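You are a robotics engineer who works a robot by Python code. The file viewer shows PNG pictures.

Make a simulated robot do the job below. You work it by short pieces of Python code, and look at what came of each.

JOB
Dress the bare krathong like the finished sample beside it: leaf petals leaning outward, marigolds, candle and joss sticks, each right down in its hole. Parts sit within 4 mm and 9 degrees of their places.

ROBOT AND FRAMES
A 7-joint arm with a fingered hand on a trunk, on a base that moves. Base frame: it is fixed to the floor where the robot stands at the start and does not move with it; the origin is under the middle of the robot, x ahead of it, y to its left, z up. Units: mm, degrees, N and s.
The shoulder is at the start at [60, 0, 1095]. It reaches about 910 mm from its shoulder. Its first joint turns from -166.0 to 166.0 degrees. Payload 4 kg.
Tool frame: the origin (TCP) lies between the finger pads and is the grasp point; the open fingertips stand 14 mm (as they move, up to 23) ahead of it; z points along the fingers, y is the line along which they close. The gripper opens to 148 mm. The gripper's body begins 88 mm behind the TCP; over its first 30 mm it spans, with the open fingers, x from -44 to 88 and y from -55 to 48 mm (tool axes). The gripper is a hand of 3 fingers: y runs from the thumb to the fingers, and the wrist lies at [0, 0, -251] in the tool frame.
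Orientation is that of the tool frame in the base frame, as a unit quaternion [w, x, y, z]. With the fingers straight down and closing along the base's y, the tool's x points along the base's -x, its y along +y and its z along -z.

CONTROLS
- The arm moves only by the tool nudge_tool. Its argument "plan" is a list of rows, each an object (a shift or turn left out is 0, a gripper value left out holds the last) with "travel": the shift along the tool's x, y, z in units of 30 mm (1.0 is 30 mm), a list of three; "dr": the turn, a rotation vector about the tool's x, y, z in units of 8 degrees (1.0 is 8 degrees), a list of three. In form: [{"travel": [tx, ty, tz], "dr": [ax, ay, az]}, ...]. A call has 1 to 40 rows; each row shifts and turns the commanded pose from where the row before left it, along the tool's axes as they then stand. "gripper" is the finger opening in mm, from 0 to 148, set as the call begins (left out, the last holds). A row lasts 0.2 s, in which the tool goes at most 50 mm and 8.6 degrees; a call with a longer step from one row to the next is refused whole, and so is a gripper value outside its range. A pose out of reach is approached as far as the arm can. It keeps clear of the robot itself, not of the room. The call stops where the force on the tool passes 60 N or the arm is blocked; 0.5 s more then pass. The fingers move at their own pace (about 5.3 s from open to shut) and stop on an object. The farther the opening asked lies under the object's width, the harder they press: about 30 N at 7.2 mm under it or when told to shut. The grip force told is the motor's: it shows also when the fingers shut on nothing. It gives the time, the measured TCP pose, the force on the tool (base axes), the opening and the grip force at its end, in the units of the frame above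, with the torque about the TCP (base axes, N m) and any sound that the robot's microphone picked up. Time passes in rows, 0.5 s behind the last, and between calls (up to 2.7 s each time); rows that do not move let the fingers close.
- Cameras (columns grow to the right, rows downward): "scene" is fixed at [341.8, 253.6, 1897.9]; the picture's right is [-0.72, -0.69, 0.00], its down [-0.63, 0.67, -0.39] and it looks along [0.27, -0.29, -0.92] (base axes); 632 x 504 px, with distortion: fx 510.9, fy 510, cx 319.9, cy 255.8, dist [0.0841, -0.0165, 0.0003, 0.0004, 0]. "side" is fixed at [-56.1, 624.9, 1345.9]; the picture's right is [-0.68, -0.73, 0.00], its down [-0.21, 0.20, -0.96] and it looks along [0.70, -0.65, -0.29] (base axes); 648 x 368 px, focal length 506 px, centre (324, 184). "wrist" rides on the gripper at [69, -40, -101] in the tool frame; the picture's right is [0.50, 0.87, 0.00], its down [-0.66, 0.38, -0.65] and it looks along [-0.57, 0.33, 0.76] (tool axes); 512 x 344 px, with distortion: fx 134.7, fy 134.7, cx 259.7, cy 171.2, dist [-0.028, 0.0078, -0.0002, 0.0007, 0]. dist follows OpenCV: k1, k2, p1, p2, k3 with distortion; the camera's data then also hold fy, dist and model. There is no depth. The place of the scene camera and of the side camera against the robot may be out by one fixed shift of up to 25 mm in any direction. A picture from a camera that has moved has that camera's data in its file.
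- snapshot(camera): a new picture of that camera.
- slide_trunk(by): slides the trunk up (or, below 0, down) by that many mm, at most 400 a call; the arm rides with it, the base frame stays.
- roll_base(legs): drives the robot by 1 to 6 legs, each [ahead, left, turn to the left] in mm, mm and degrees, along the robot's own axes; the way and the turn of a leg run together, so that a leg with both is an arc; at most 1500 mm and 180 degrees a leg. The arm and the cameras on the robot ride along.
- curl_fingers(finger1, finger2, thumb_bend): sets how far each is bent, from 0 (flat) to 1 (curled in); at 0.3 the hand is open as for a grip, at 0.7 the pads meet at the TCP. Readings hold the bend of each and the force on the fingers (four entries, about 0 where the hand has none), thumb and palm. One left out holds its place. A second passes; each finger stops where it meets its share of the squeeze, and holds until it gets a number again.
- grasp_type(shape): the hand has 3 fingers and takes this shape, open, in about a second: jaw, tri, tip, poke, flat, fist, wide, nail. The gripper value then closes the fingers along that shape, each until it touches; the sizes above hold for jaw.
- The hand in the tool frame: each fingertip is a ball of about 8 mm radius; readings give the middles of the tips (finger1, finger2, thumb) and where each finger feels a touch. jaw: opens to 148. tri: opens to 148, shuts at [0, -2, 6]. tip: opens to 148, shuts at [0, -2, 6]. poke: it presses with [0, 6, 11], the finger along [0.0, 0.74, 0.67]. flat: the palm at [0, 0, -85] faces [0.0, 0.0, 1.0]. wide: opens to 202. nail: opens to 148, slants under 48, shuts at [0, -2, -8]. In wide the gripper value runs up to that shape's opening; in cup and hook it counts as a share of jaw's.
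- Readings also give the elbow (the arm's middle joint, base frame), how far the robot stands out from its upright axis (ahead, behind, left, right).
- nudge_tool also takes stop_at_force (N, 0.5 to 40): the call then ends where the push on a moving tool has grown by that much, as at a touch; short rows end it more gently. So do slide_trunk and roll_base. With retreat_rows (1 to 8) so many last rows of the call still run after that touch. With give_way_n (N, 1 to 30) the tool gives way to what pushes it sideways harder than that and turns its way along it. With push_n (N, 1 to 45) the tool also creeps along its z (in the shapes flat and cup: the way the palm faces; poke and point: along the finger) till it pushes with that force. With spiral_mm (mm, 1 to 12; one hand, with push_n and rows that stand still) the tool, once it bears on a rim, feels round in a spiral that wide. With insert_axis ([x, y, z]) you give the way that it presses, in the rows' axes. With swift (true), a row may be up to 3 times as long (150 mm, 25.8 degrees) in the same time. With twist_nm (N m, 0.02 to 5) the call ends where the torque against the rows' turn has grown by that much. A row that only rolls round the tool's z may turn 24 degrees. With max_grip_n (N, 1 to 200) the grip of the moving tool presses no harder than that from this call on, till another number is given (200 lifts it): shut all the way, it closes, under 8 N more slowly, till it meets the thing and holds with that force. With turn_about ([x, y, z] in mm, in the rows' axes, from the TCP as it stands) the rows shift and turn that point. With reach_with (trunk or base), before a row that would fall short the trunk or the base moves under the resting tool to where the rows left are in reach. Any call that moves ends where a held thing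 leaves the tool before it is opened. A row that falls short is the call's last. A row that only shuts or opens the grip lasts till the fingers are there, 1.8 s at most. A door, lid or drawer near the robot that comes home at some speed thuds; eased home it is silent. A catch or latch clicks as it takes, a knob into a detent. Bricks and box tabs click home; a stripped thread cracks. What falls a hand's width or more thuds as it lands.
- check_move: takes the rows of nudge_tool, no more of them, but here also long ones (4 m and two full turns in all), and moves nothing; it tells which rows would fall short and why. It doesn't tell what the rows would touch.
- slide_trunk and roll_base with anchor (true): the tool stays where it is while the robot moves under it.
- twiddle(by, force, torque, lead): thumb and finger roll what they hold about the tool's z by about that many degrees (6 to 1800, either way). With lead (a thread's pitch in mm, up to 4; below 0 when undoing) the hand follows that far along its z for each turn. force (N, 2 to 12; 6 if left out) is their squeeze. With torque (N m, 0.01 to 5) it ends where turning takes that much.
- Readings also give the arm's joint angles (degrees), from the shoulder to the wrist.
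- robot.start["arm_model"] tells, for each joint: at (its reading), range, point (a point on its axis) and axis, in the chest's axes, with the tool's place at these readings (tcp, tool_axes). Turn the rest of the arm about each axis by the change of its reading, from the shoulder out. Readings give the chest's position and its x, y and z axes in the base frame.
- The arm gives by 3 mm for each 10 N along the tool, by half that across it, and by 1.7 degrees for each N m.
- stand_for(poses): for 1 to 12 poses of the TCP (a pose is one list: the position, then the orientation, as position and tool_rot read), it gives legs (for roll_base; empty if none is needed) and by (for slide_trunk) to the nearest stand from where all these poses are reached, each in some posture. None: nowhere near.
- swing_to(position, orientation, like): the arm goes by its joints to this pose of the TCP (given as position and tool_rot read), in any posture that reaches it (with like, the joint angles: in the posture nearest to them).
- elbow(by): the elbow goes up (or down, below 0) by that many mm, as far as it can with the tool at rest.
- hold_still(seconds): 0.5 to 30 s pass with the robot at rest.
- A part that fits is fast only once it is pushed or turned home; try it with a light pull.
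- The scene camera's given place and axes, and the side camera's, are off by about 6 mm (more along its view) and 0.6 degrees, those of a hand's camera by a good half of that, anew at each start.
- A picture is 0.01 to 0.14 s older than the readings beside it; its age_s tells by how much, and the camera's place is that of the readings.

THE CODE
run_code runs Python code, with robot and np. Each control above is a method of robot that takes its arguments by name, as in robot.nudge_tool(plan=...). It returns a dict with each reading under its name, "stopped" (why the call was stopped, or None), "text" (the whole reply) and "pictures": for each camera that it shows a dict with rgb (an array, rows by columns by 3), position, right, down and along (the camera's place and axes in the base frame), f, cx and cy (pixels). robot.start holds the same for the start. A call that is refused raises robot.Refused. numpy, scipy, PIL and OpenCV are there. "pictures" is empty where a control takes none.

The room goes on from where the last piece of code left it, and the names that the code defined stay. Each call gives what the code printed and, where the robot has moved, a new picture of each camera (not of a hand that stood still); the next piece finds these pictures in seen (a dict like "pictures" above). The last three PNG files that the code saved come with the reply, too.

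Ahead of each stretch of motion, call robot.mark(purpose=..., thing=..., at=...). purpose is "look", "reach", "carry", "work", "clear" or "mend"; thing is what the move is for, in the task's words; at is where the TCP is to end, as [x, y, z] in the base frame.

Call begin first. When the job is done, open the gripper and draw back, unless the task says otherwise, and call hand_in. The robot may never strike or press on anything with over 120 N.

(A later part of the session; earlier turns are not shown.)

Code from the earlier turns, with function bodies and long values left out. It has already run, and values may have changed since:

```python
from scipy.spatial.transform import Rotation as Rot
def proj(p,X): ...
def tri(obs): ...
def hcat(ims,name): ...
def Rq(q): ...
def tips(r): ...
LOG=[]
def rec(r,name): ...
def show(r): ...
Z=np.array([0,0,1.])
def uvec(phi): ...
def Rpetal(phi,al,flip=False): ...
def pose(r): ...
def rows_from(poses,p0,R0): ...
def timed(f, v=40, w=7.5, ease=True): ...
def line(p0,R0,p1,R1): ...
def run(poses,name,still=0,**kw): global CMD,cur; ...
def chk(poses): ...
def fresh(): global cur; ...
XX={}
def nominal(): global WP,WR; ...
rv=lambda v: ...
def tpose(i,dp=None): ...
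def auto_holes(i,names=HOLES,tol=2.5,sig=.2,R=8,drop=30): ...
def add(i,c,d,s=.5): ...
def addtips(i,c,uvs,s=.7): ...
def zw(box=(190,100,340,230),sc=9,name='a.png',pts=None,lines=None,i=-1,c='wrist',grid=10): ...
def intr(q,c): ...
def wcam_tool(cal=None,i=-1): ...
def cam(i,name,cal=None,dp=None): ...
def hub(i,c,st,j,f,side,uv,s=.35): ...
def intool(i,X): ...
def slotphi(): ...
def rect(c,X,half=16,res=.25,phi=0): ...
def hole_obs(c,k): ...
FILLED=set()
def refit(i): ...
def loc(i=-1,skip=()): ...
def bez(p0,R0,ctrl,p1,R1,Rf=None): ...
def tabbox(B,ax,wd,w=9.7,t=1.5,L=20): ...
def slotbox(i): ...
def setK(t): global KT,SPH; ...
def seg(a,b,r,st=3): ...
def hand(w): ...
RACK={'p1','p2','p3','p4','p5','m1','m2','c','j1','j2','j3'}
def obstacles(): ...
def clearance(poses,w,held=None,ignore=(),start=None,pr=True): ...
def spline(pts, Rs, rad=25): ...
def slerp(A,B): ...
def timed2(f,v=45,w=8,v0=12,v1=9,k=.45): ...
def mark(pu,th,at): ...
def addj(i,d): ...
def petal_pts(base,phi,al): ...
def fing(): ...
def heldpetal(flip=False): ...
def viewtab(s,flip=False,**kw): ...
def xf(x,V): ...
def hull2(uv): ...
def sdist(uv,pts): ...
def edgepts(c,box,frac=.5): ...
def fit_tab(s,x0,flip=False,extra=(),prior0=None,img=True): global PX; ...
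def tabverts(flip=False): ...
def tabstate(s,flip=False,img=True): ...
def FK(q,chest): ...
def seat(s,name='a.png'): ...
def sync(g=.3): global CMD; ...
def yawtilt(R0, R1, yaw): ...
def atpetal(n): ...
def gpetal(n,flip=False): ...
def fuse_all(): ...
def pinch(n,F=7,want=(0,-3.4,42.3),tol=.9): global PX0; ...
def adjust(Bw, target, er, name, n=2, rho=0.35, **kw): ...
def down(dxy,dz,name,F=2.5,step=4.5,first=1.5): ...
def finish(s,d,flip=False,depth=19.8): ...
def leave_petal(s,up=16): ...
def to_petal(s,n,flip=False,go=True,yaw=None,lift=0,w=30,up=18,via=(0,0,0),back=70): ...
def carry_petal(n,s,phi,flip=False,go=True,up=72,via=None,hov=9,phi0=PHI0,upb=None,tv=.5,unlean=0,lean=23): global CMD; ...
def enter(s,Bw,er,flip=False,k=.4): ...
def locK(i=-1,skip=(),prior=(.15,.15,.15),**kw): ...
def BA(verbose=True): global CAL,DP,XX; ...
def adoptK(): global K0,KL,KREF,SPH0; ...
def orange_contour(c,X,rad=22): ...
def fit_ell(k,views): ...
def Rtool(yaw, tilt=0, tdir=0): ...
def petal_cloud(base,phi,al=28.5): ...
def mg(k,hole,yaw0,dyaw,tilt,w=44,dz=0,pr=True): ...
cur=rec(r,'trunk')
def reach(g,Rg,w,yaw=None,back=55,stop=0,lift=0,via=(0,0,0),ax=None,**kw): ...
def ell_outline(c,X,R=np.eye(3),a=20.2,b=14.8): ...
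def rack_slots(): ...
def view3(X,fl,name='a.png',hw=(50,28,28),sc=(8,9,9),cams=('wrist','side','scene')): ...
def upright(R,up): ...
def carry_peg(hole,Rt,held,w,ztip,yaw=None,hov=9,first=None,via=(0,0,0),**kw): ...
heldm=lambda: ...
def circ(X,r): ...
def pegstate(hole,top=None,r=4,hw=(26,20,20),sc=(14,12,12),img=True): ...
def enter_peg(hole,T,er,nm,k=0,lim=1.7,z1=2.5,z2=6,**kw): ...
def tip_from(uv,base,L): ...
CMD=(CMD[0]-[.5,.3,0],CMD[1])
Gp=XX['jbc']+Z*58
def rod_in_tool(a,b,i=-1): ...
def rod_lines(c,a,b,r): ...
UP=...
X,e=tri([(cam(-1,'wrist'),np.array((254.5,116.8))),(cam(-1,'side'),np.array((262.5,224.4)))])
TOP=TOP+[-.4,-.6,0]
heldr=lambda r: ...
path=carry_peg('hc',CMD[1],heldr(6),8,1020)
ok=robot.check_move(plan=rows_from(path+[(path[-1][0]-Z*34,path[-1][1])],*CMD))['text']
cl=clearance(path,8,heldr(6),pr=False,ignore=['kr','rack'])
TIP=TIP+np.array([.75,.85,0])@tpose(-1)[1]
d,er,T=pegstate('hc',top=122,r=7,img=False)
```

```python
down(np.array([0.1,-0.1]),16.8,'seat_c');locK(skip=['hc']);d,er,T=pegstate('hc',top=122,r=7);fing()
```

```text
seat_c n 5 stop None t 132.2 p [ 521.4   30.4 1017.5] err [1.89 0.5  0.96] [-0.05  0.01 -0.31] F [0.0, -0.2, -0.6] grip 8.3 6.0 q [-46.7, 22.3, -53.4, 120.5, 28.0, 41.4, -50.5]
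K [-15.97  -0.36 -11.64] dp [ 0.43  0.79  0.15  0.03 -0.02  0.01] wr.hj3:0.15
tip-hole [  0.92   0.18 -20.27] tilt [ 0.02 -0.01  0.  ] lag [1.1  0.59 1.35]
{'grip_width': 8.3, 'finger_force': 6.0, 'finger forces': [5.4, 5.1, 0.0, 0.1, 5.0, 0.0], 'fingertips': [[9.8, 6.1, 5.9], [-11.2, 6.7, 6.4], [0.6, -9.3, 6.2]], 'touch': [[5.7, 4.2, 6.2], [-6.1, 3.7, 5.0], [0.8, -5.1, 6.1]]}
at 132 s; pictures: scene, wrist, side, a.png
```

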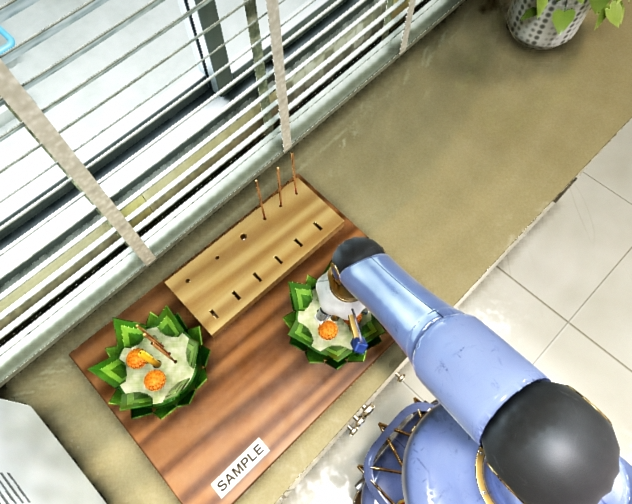

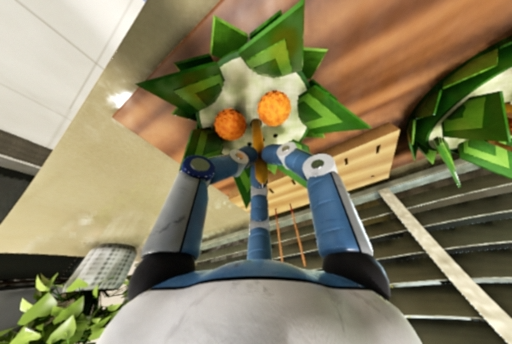

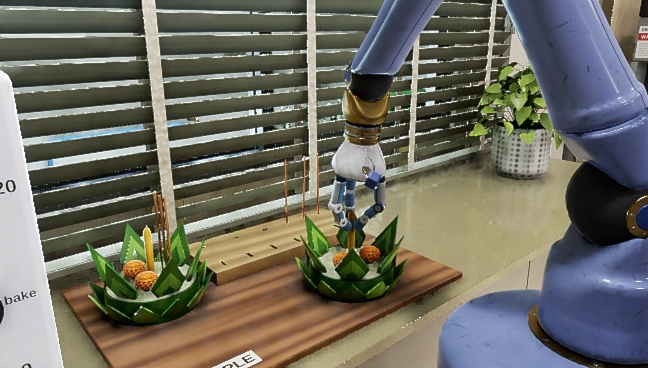

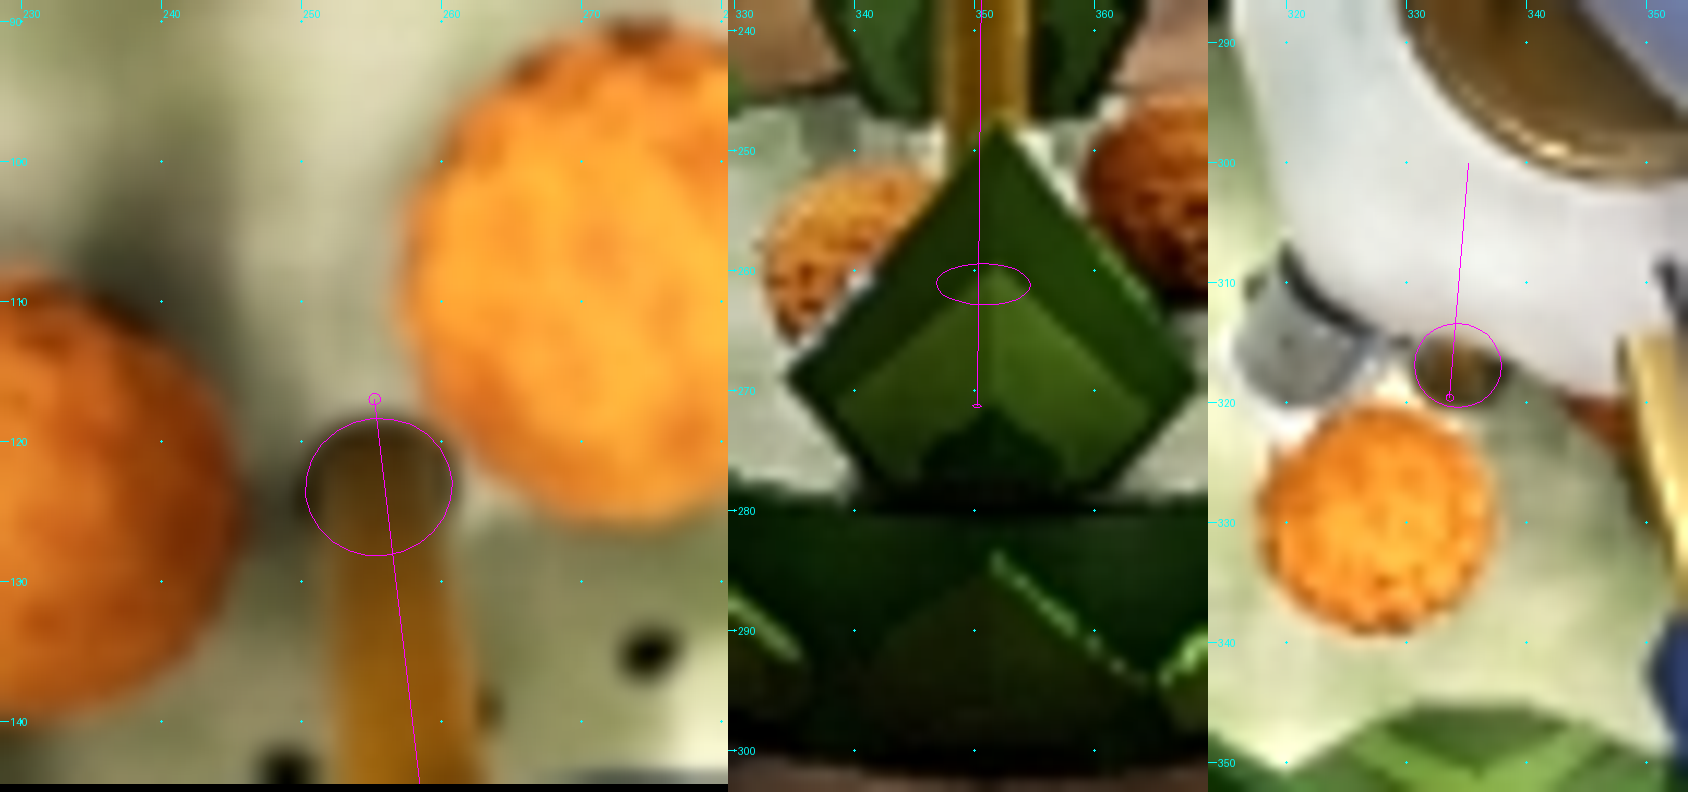

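```python
down(np.array([-0.2,0]),2.5,'seat_c2');locK(skip=['hc']);d,er,T=pegstate('hc',top=122,r=7,img=False);fing()
```

```text
seat_c2 n 2 stop None t 133.0 p [ 520.3   31.7 1013.7] err [ 0.99  1.8  -0.34] [-0.05  0.01 -0.31] F [-0.7, 0.5, 0.3] grip 8.8 6.0 q [-47.5, 23.3, -54.5, 120.7, 29.7, 41.4, -51.9]
K [-15.98  -0.37 -11.64] dp [ 0.65  1.06  0.23  0.04 -0.03  0.01] wr.hj3:0.19
tip-hole [  0.76   1.06 -23.57] tilt [ 0.01 -0.01  0.  ] lag [1.13 1.48 0.55]
{'grip_width': 8.8, 'finger_force': 6.0, 'finger forces': [5.4, 5.6, 0.0, 0.0, 5.3, 0.0], 'fingertips': [[9.8, 6.1, 5.9], [-11.5, 6.1, 5.0], [-0.3, -10.0, 4.9]], 'touch': [[5.1, 3.8, 6.4], [-6.4, 4.3, 5.6], [-0.5, -5.6, 6.4]]}
at 133 s; pictures: scene, wrist, side
```

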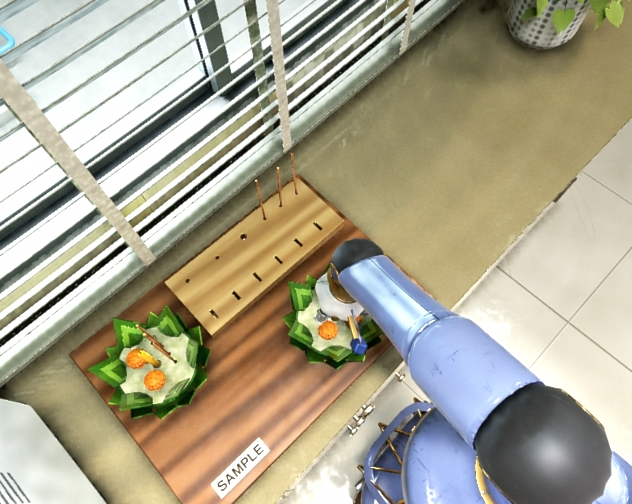

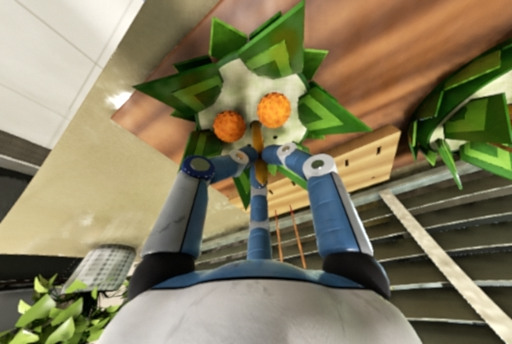

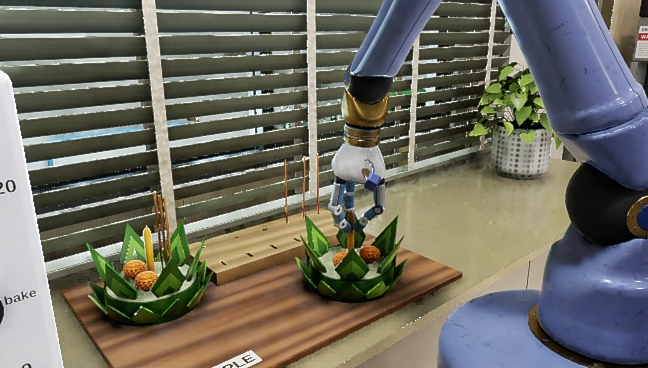

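```python
sync()
p0,R0=CMD
up=[(p0+Z*h,R0) for h in (6,18,34,50)]
FILLED.add('hc')
clearance(up,25)
mark('clear','candle',up[-1][0])
run([],'open_c',still=2,gripper=25);fing()
if cur['grip_width']>20 and max(cur['finger forces'])<.6:
    run(up,'back_c');locK()
    view3(XX['hc']+Z*50,lambda c:rod_lines(c,XX['hc'],XX['hc']+Z*98.5,6),hw=(45,35,35),sc=(8,9,9))
```

```text
clear 4 {'hm2': (29.8, 0), 'hm1': (26.6, 0), 'hc': (5.9, 0)}
open_c n 2 stop None t 134.4 p [ 520.3   31.2 1013.8] err [ 0.66  0.86 -0.41] [-0.05  0.02 -0.24] F [0.0, 1.1, 0.1] grip 25.6 0.0 q [-47.5, 23.3, -54.5, 120.7, 29.7, 41.3, -51.9]
{'grip_width': 25.6, 'finger_force': 0.0, 'finger forces': [0.0, 0.0, 0.0, 0.1, 0.1, 0.1], 'fingertips': [[17.7, 10.1, 5.0], [-16.9, 10.3, 5.8], [0.0, -19.6, 6.4]], 'touch': None}
back_c n 4 stop None t 135.6 p [ 518.5   30.2 1063.4] err [-1.14 -0.14 -0.81] [-0.01 -0.14 -0.23] F [0.0, 0.2, 0.6] grip 25.6 0.0 q [-53.1, 17.5, -59.9, 117.4, 21.2, 47.9, -44.9]
K [-15.98  -0.36 -11.65] dp [ 0.56  0.55  0.15  0.04 -0.04  0.02] wr.hj1:0.09 wr.hj3:0.09
at 136 s; pictures: scene, wrist, side, a.png
```

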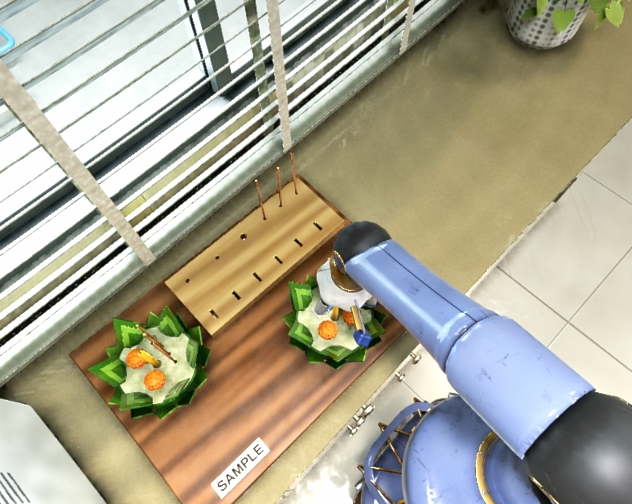

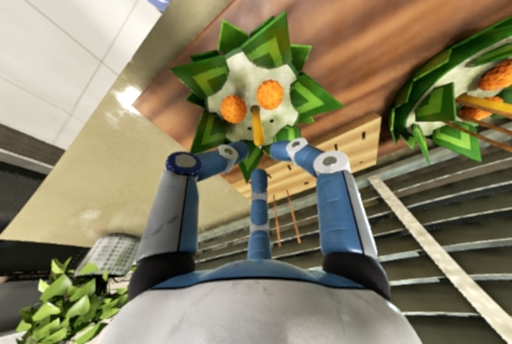

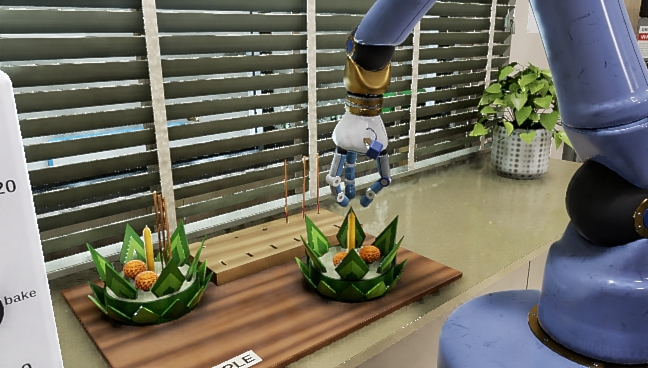

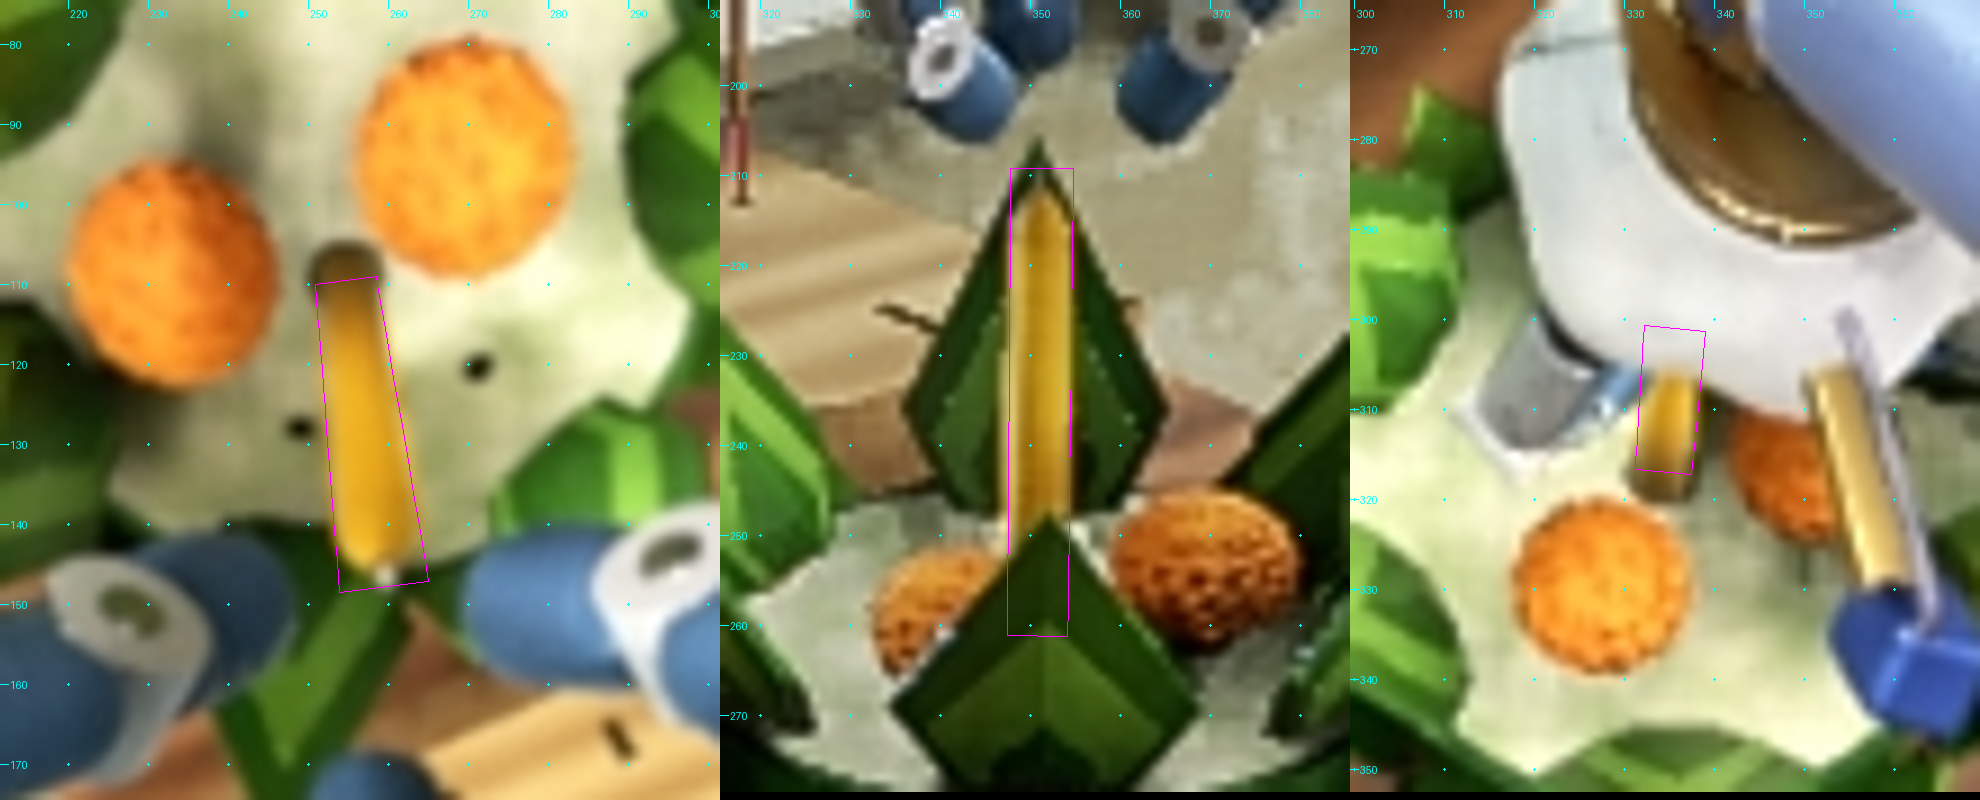

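```python
print({k:cur[k] for k in cur if k not in('pictures','text','fp','cmd')})
SH=np.array([114.8,24.3,1153])
def jgrasp(k,h,yaw,tilt):
    b,t=XX['jb'+k],XX['jt'+k];u=(t-b)/np.linalg.norm(t-b);c=b+u*h
    az=np.degrees(np.arctan2(*(c-SH)[1::-1]));Rg=Rtool(yaw,tilt,az);g=c-Rg@np.array([0,0,6.])
    return g,Rg,u,az
def jreach(k,h,yaw,tilt,tpre,back=58,stop=0,dyaw=0,**kw):
    g,Rg,u,az=jgrasp(k,h,yaw,tilt);Rp=Rtool(yaw,tpre,az);q,R0=CMD;pre=g+u*back
    Rf=yawtilt(R0,Rp,dyaw);mid=(q+pre)/2;mid[2]=max(q[2],pre[2])+4
    path=timed2(spline([q,mid,pre,g+u*stop],[lambda t:Rf(t/2),lambda t:Rf(.5+t/2),slerp(Rp,Rg)],[60,14]),v0=20,v1=7)
    print('wrist dist',np.round([np.linalg.norm(p-251*R[:,2]-SH) for p,R in path]))
    clearance(path,25,**kw);return path,g,Rg
path,g,Rg=jreach('1',97,-63,7.5,12,back=64)
chk(path)
for p,R in path:print(p)
```

```text
{'stopped': None, 't': 135.6, 'position': [518.5, 30.2, 1063.4], 'tool_rot': [0.057, 0.525, 0.849, 0.034], 'contact_force': [0.0, 0.2, 0.6], 'torque': [0.02, 0.02, -0.01], 'grip_width': 25.6, 'finger_force': 0.0, 'shape': 'jaw', 'bend': [0.63, 0.64, 0.63], 'finger forces': [0.0, 0.0, 0.0, 0.0, 0.0, 0.1], 'fingertips': [[17.7, 10.1, 5.0], [-16.9, 10.3, 5.8], [0.0, -19.6, 6.4]], 'joint angles': [-53.1, 17.5, -59.9, 117.4, 21.2, 47.9, -44.9], 'elbow': [209.4, 100.7, 1467.3], "joints allow a turn about the tool's z of": [260.0, -140.0], 'trunk travel left (down, up)': [-588.0, 2.0], 'robot x, y, heading': [52.6, 25.4, 0.0], 'stands out': [518.0, 327.0, 337.0, 286.0], 'chest position': [53.0, 23.7, 1153.3], 'chest axes': [[1.0, 0.0, 0.0], [0.0, 1.0, 0.0], [0.0, 0.0, 1.0]], 'name': 'back_c'}
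wrist dist [428. 464. 501. 538. 574. 609. 642. 647. 648. 649. 649.]
clear 11 {'j1': (9.0, 7), 'j2': (27.2, 7), 'hc': (18.0, 0)}
every row is in reach
fingertips at the last pose, as now bent (base frame): [[785.0, -11.0, 1023.0], [801.0, -42.0, 1024.0], [766.0, -41.0, 1020.0]]
[ 544.1    24.43 1070.12]
[ 582.31   15.2  1079.35]
[ 621.62    5.71 1088.  ]
[ 661.49   -3.92 1093.19]
[ 701.65  -13.62 1094.65]
[ 741.84  -23.32 1093.53]
[ 779.24  -32.32 1090.54]
[ 783.86  -32.96 1065.46]
[ 783.24  -32.47 1047.75]
[ 782.83  -32.14 1036.04]
[ 782.56  -31.93 1028.29]
at 136 s; pictures: scene, wrist, side
```

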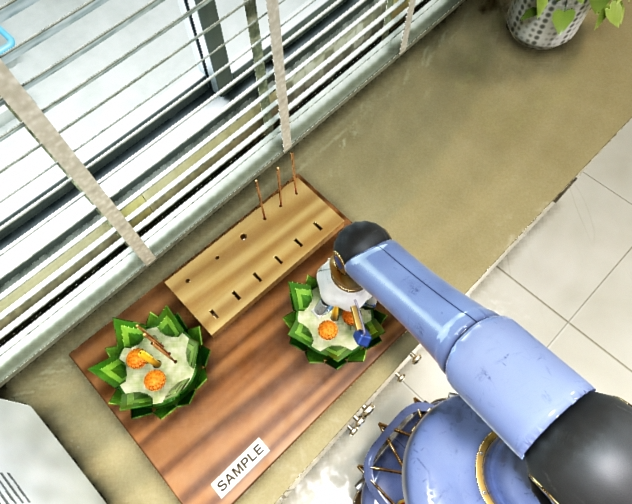

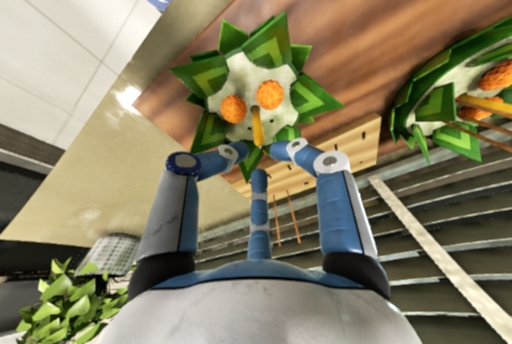

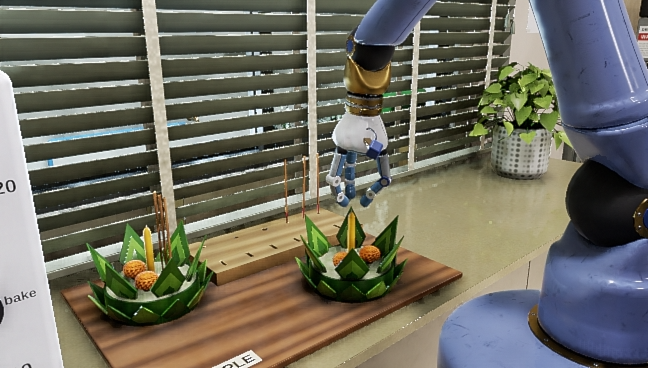

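```python
def timed3(f,corners,vc=13,v=45,w=8,v0=12,v1=9,k=.45):
    ss=np.linspace(0,1,401);Q=[f(s) for s in ss];P=np.array([q[0] for q in Q])
    dl=np.linalg.norm(np.diff(P,axis=0),axis=1);da=np.array([np.degrees(Rot.from_matrix(a[1].T@b[1]).magnitude()) for a,b in zip(Q,Q[1:])])
    l=np.cumsum(dl);an=np.cumsum(da);vv=np.minimum(v,np.minimum(v0+1.5*k*l,v1+k*(l[-1]-l)));ww=np.minimum(w,4+.5*np.minimum(an,an[-1]-an))
    for c in corners: vv=np.minimum(vv,vc+.4*np.maximum(0,np.linalg.norm(P[1:]-c,axis=1)-10))
    c=np.r_[0,np.cumsum(np.maximum(dl/vv,da/ww)+1e-9)];n=int(np.ceil(c[-1]))
    return [f(min(1,s)) for s in np.interp(np.arange(1,n+1)/n*c[-1],c,ss)]
def jreach(k,h,yaw,tilt,tpre,back=68,stop=0,dyaw=0,**kw):
    g,Rg,u,az=jgrasp(k,h,yaw,tilt);Rp=Rtool(yaw,tpre,az);q,R0=CMD;pre=g+u*back
    Rf=yawtilt(R0,Rp,dyaw);mid=(q+pre)/2;mid[2]=max(q[2],pre[2])+4
    path=timed3(spline([q,mid,pre,g+u*stop],[lambda t:Rf(t/2),lambda t:Rf(.5+t/2),slerp(Rp,Rg)],[60,18]),[pre],v0=20,v1=7)
    print('wrist dist',np.round([np.linalg.norm(p-251*R[:,2]-SH) for p,R in path]))
    clearance(path,25,**kw);return path,g,Rg
sync()
path,g,Rg=jreach('1',97,-63,7.2,12,stop=12)
t=robot.check_move(plan=rows_from(path+[(g,Rg)],*CMD))['text'];print(t)
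if t.startswith('every row'):
    mark('reach','joss stick',g)
    run(path,'pre_j1')
    print('rod in tool',rod_in_tool(XX['jb1'],XX['jt1']))
    view3(XX['jb1']+Z*70,lambda c:sum([rod_lines(c,XX['jb'+k],XX['jt'+k],2) for k in '123'],[]),hw=(45,35,35),sc=(8,9,9))
```

```text
wrist dist [428. 465. 503. 540. 576. 604. 624. 637. 645. 650. 651. 653. 654.]
clear 13 {'j1': (10.0, 9), 'j2': (27.1, 10), 'hc': (18.4, 0)}
every row is in reach
fingertips at the last pose, as now bent (base frame): [[785.0, -10.0, 1023.0], [801.0, -41.0, 1024.0], [767.0, -40.0, 1020.0]]
pre_j1 n 13 stop None t 138.7 p [ 785.8  -30.9 1039.7] err [ 2.79  1.36 -0.59] [0.15 0.32 0.21] F [-0.3, -0.2, 0.1] grip 25.6 0.1 q [-5.0, 66.9, -41.2, 29.7, 38.5, 82.9, -41.4]
rod in tool [ 0.04 -1.99  6.  ]
at 139 s; pictures: scene, wrist, side, a.png
```

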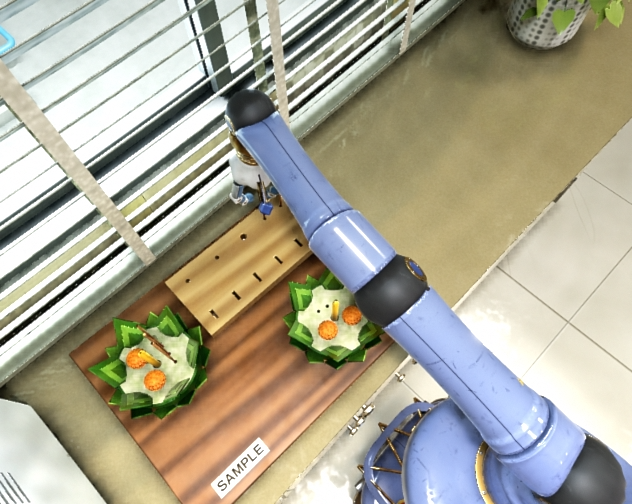

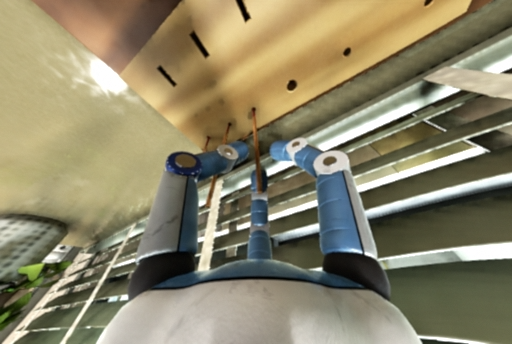

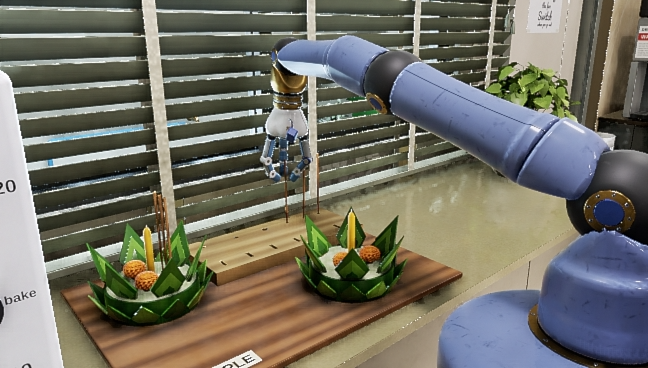

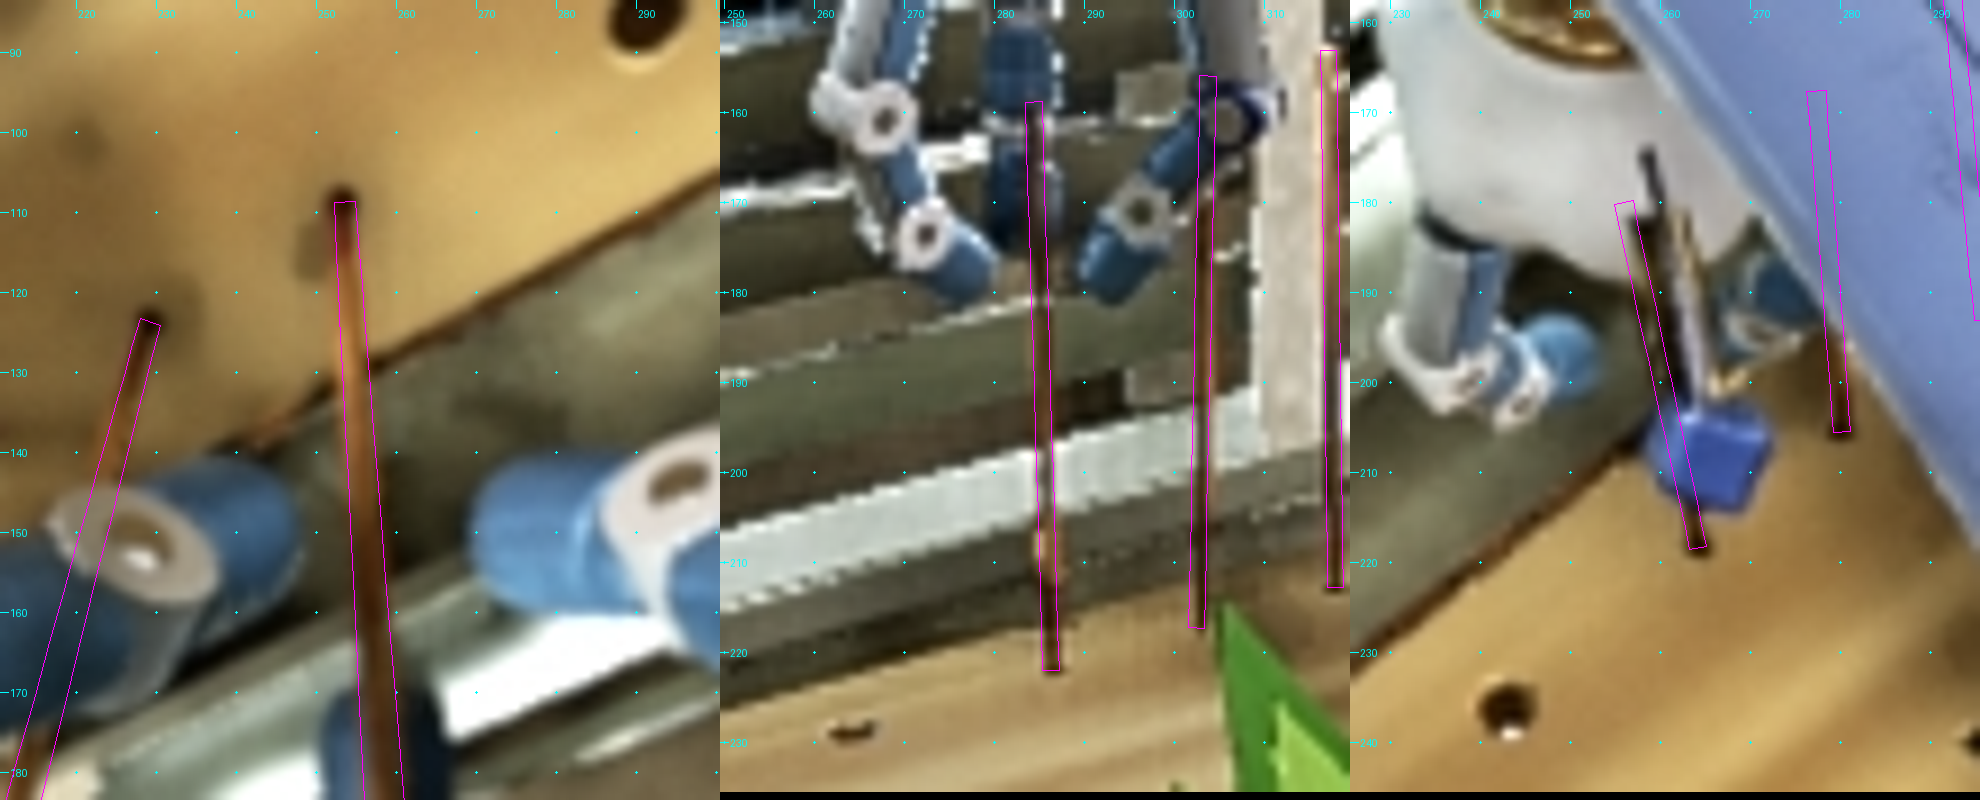

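```python
p,R=tpose(-1);lag=p-CMD[0];print(lag)
gd=g+np.array([-.6,.5,0])
f=line(*CMD,gd-.6*lag*[1,1,0],Rg)
run([f(.6),f(1)],'at_j1')
print('rod in tool',rod_in_tool(XX['jb1'],XX['jt1']))
view3(XX['jb1']+Z*90,lambda c:sum([rod_lines(c,XX['jb'+k],XX['jt'+k],2) for k in '1'],[]),hw=(45,35,35),sc=(8,9,9))
```

```text
[ 1.75  0.9  -1.14]
at_j1 n 2 stop None t 139.3 p [ 782.6  -30.7 1028.3] err [1.66 1.27 0.  ] [0.19 0.16 0.22] F [-0.4, -0.4, 0.4] grip 25.6 0.0 q [-6.6, 65.7, -41.0, 35.0, 38.3, 79.9, -43.0]
rod in tool [-1.93  0.3   6.  ]
at 139 s; pictures: scene, wrist, side, a.png
```

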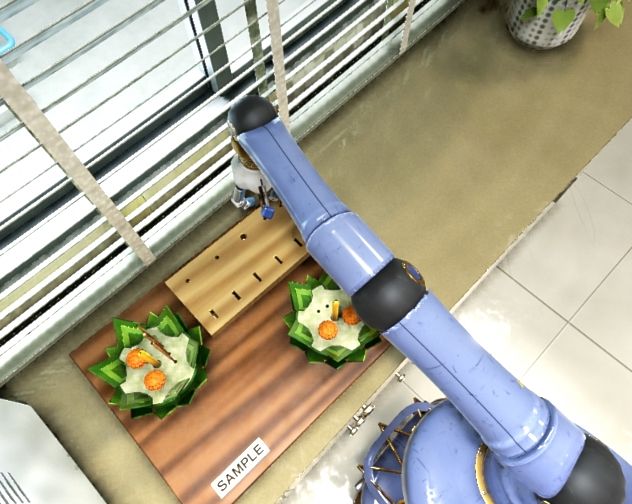

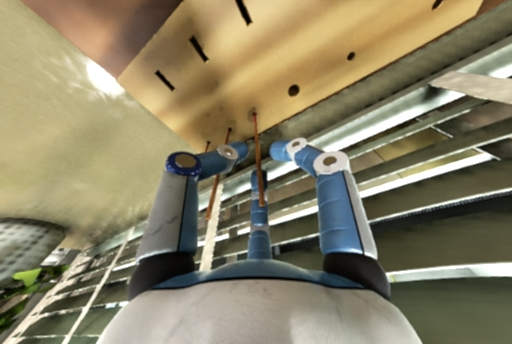

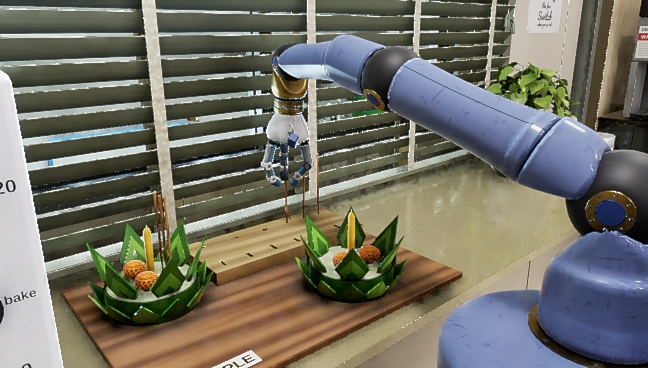

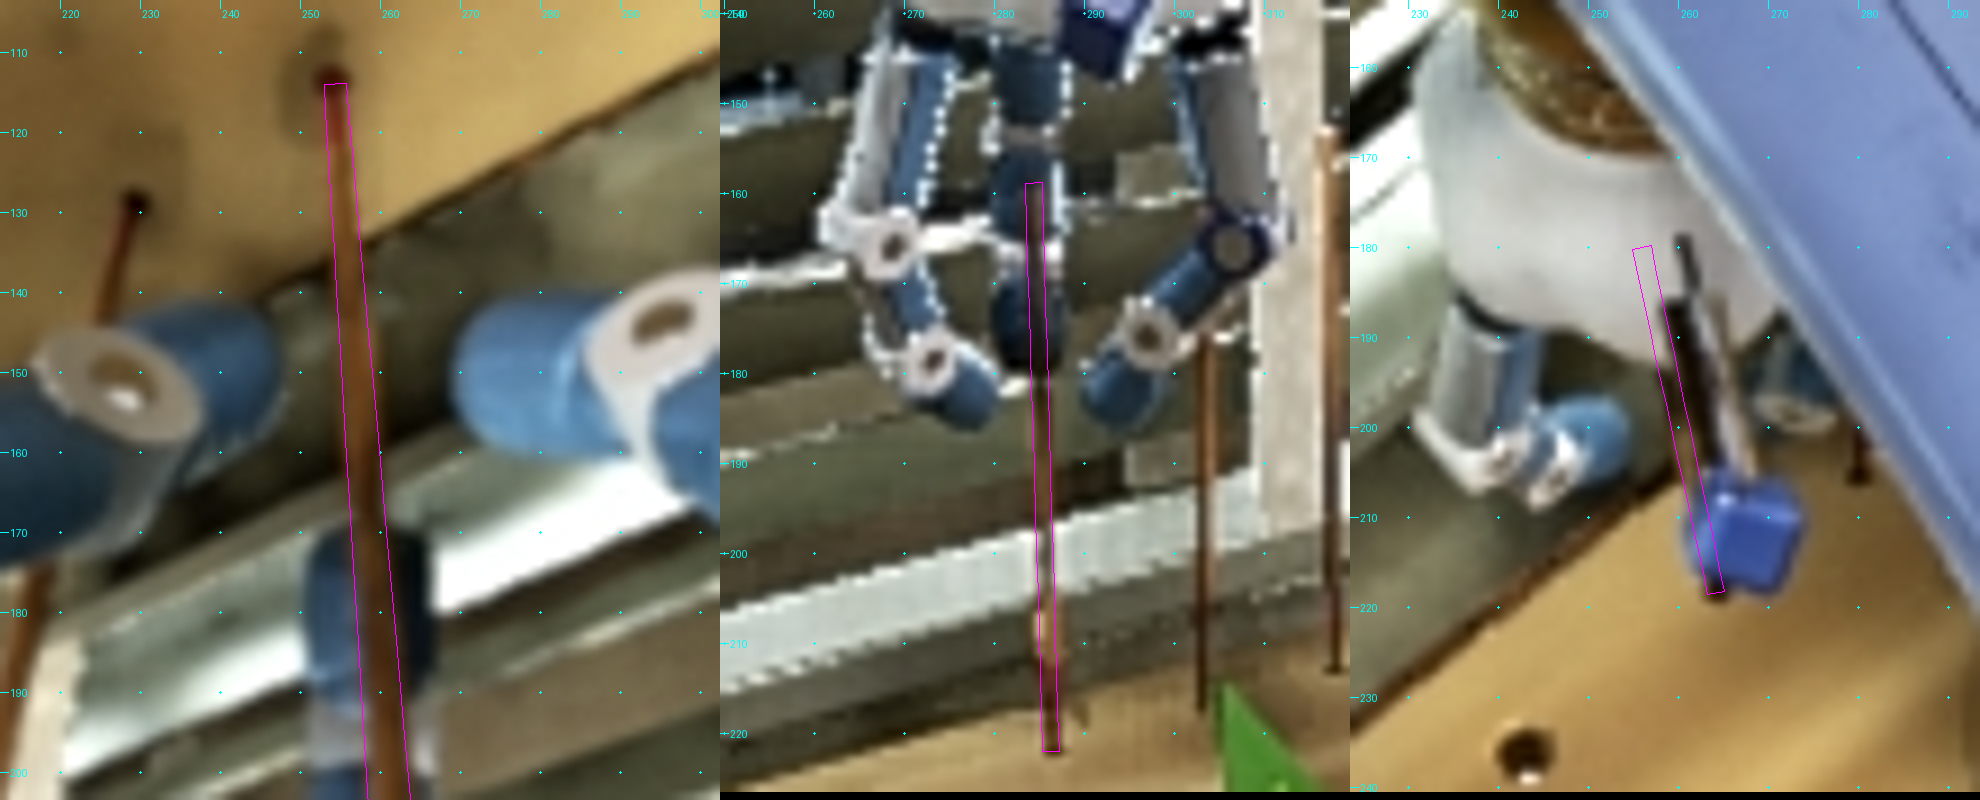

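```python
run([],'shut_j1',still=3,gripper=0,max_grip_n=7);fing()
view3(XX['jb1']+Z*90,lambda c:sum([rod_lines(c,XX['jb'+k],XX['jt'+k],2) for k in '1'],[]),hw=(45,35,35),sc=(7,9,9))
```

```text
shut_j1 n 3 stop None t 141.3 p [ 782.7  -30.6 1028.3] err [1.76 1.37 0.  ] [0.09 0.22 0.21] F [-0.7, 0.6, -0.1] grip 1.5 6.9 q [-6.6, 65.7, -41.1, 34.9, 38.3, 79.9, -42.9]
{'grip_width': 1.5, 'finger_force': 6.9, 'finger forces': [6.5, 5.6, 0.1, 0.1, 5.1, 0.0], 'fingertips': [[7.8, 5.0, 5.6], [-6.9, 3.3, 4.9], [0.2, -6.5, 4.8]], 'touch': [[2.6, 2.2, 6.2], [-0.7, 2.6, 4.9], [0.2, -1.0, 6.1]]}
at 141 s; pictures: scene, wrist, side, a.png
```

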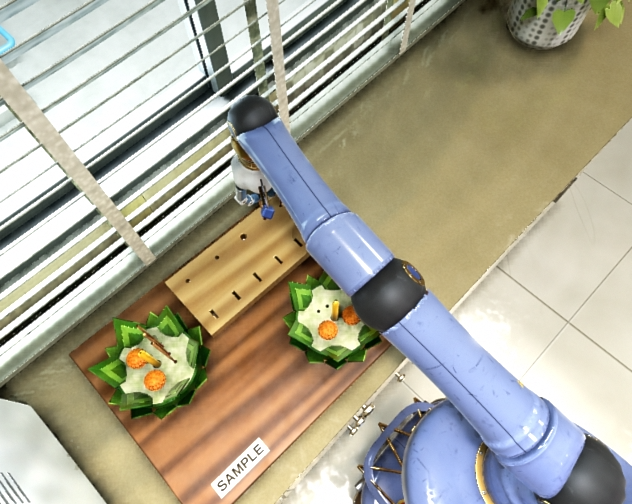

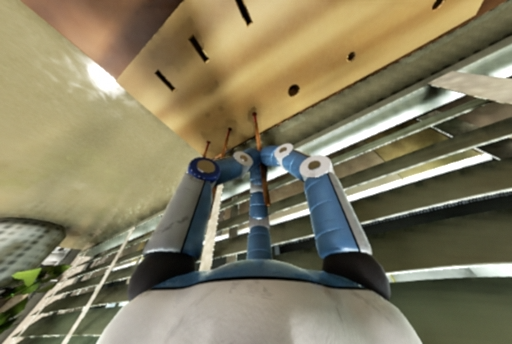

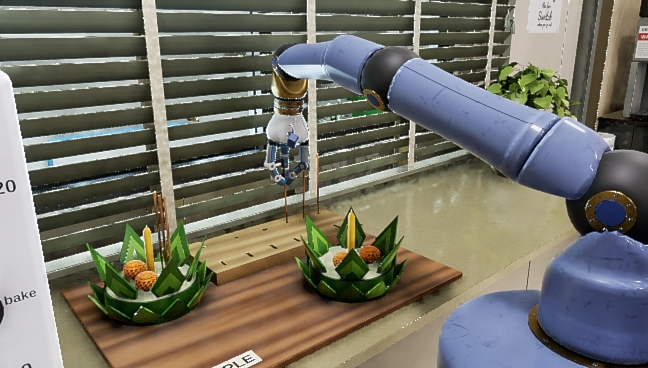

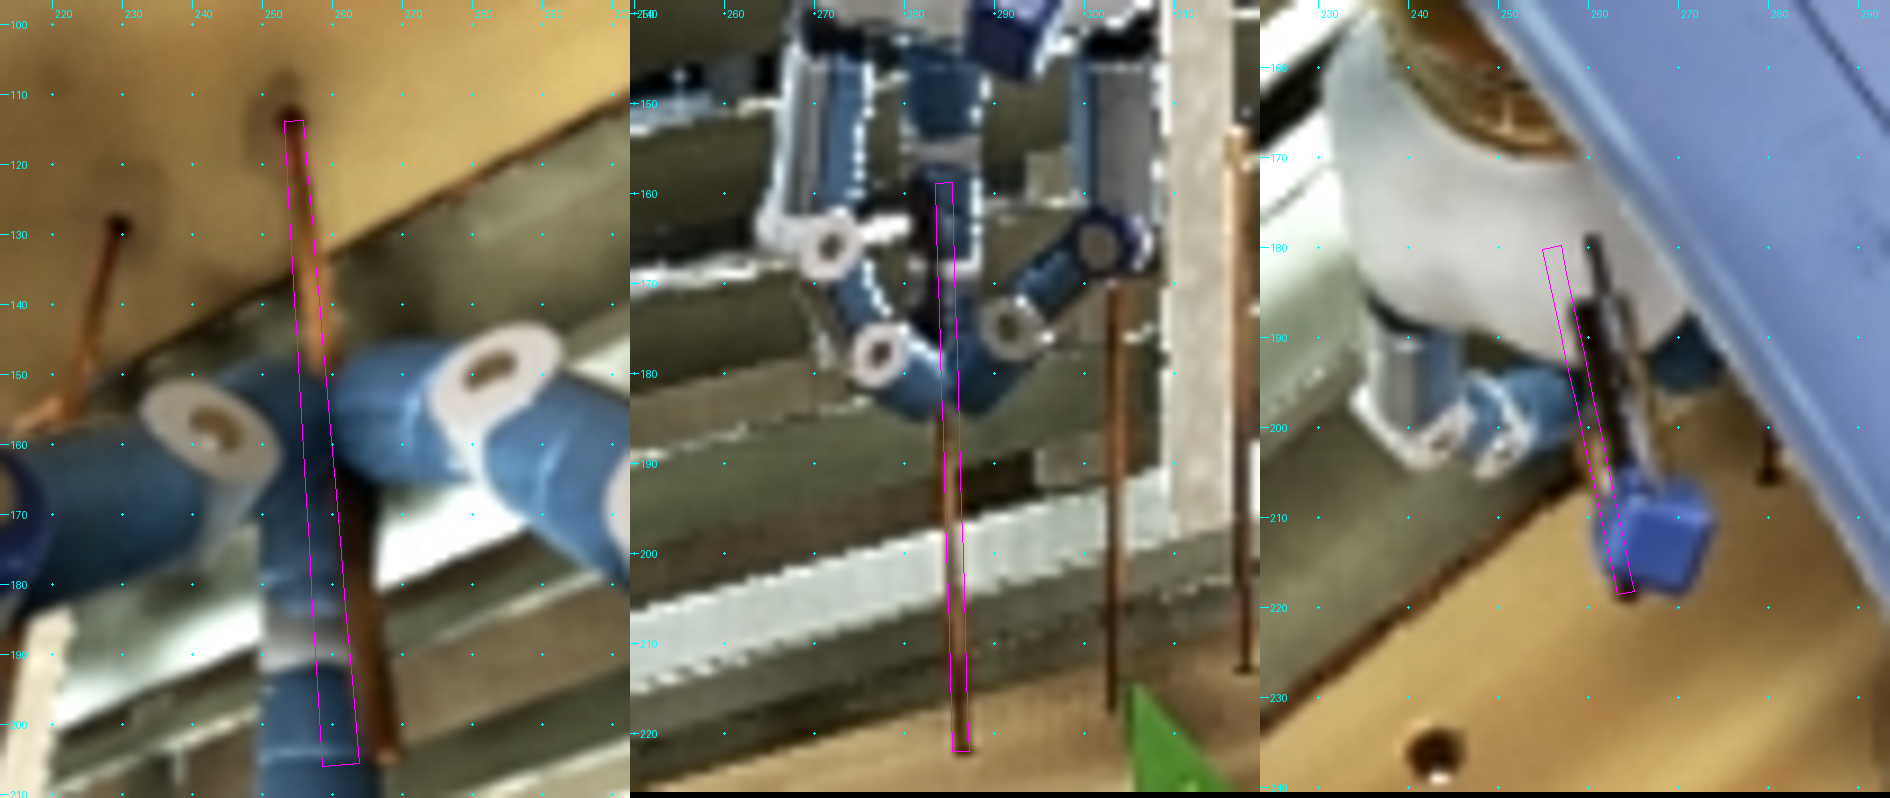

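```python
B=intool(-1,[XX['jb1']])[0];GP=np.array([.6,.9,5.7]);UP=(GP-B)/np.linalg.norm(GP-B);TOP=B+UP*143.5;TIP=B-UP*23
p,R=tpose(-1);print(B,UP,R@UP,TOP,TIP,proj(wcam_tool(),[TOP,TIP,B]))
def jlift(k,hs=(4,11,20,30,42)):
    p,R=tpose(-1);lag=p-CMD[0];u=R@UP;out=[];piv=p+R@(B-UP*10)
    for n,h in enumerate(hs):
        s=min(1,(n+1)/3);D=rv(np.degrees(np.cross(u,Z))*s)
        out.append((piv+D@(p-piv)+Z*h-lag*(1-s),D@CMD[1]))
    print('wrist dist',np.round([np.linalg.norm(p-251*R[:,2]-SH) for p,R in out]));return out
up=jlift('1');chk(up)
for q in up:print(q[0])
```

```text
[  8.26 -11.76 102.15] [-0.08  0.13 -0.99] [ 0.03 -0.    1.  ] [ -3.     6.86 -39.69] [ 10.06 -14.75 124.89] [[264.87 203.92]
 [253.7  107.09]
 [254.47 113.82]]
wrist dist [646. 645. 643. 645. 648.]
every row is in reach
fingertips at the last pose, as now bent (base frame): [[781.0, -20.0, 1065.0], [786.0, -34.0, 1066.0], [775.0, -32.0, 1064.0]]
[ 780.06  -31.37 1032.41]
[ 779.17  -30.77 1039.51]
[ 778.28  -30.17 1048.59]
[ 778.28  -30.17 1058.59]
[ 778.28  -30.17 1070.59]
at 141 s; pictures: scene, wrist, side
```

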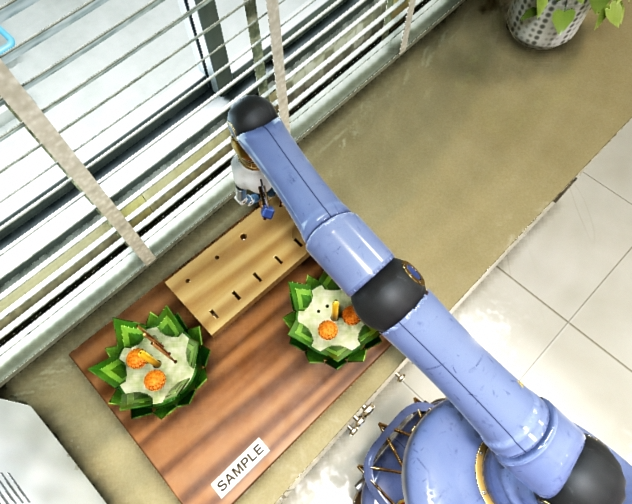

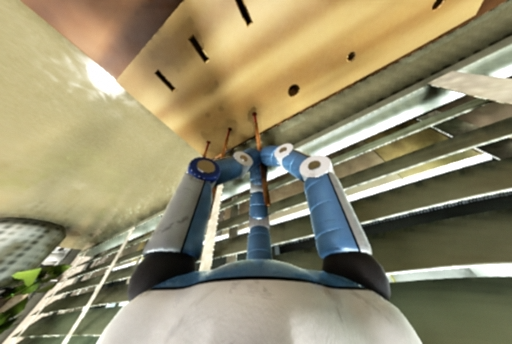

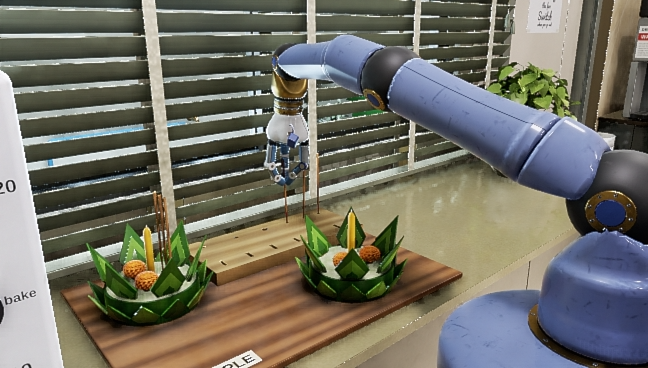

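```python
R1=upright(up[-1][1],UP)
mark('carry','joss stick',XX['hj1']-Z*22-R1@TIP)
run(up,'lift_j1');fing();RACK.discard('j1')
p,R=tpose(-1)
view3(p+R@(TIP+UP*75),lambda c:rod_lines(c,p+R@TIP,p+R@TOP,2),hw=(45,35,35),sc=(7,9,9))
```

```text
lift_j1 n 5 stop None t 142.7 p [ 778.5  -29.9 1069.6] err [ 0.22  0.27 -0.99] [-0.14  0.25  0.29] F [-0.3, -0.7, -0.2] grip 1.4 6.7 q [-7.1, 61.7, -41.3, 35.6, 37.1, 81.5, -42.8]
{'grip_width': 1.4, 'finger_force': 6.7, 'finger forces': [6.8, 5.9, 0.0, 0.0, 4.7, 0.1], 'fingertips': [[7.8, 5.0, 5.6], [-5.2, 2.2, 5.9], [0.2, -6.5, 4.8]], 'touch': [[3.4, 2.6, 4.9], [-1.7, 1.3, 5.9], [0.7, 0.2, 6.5]]}
at 143 s; pictures: scene, wrist, side, a.png
```

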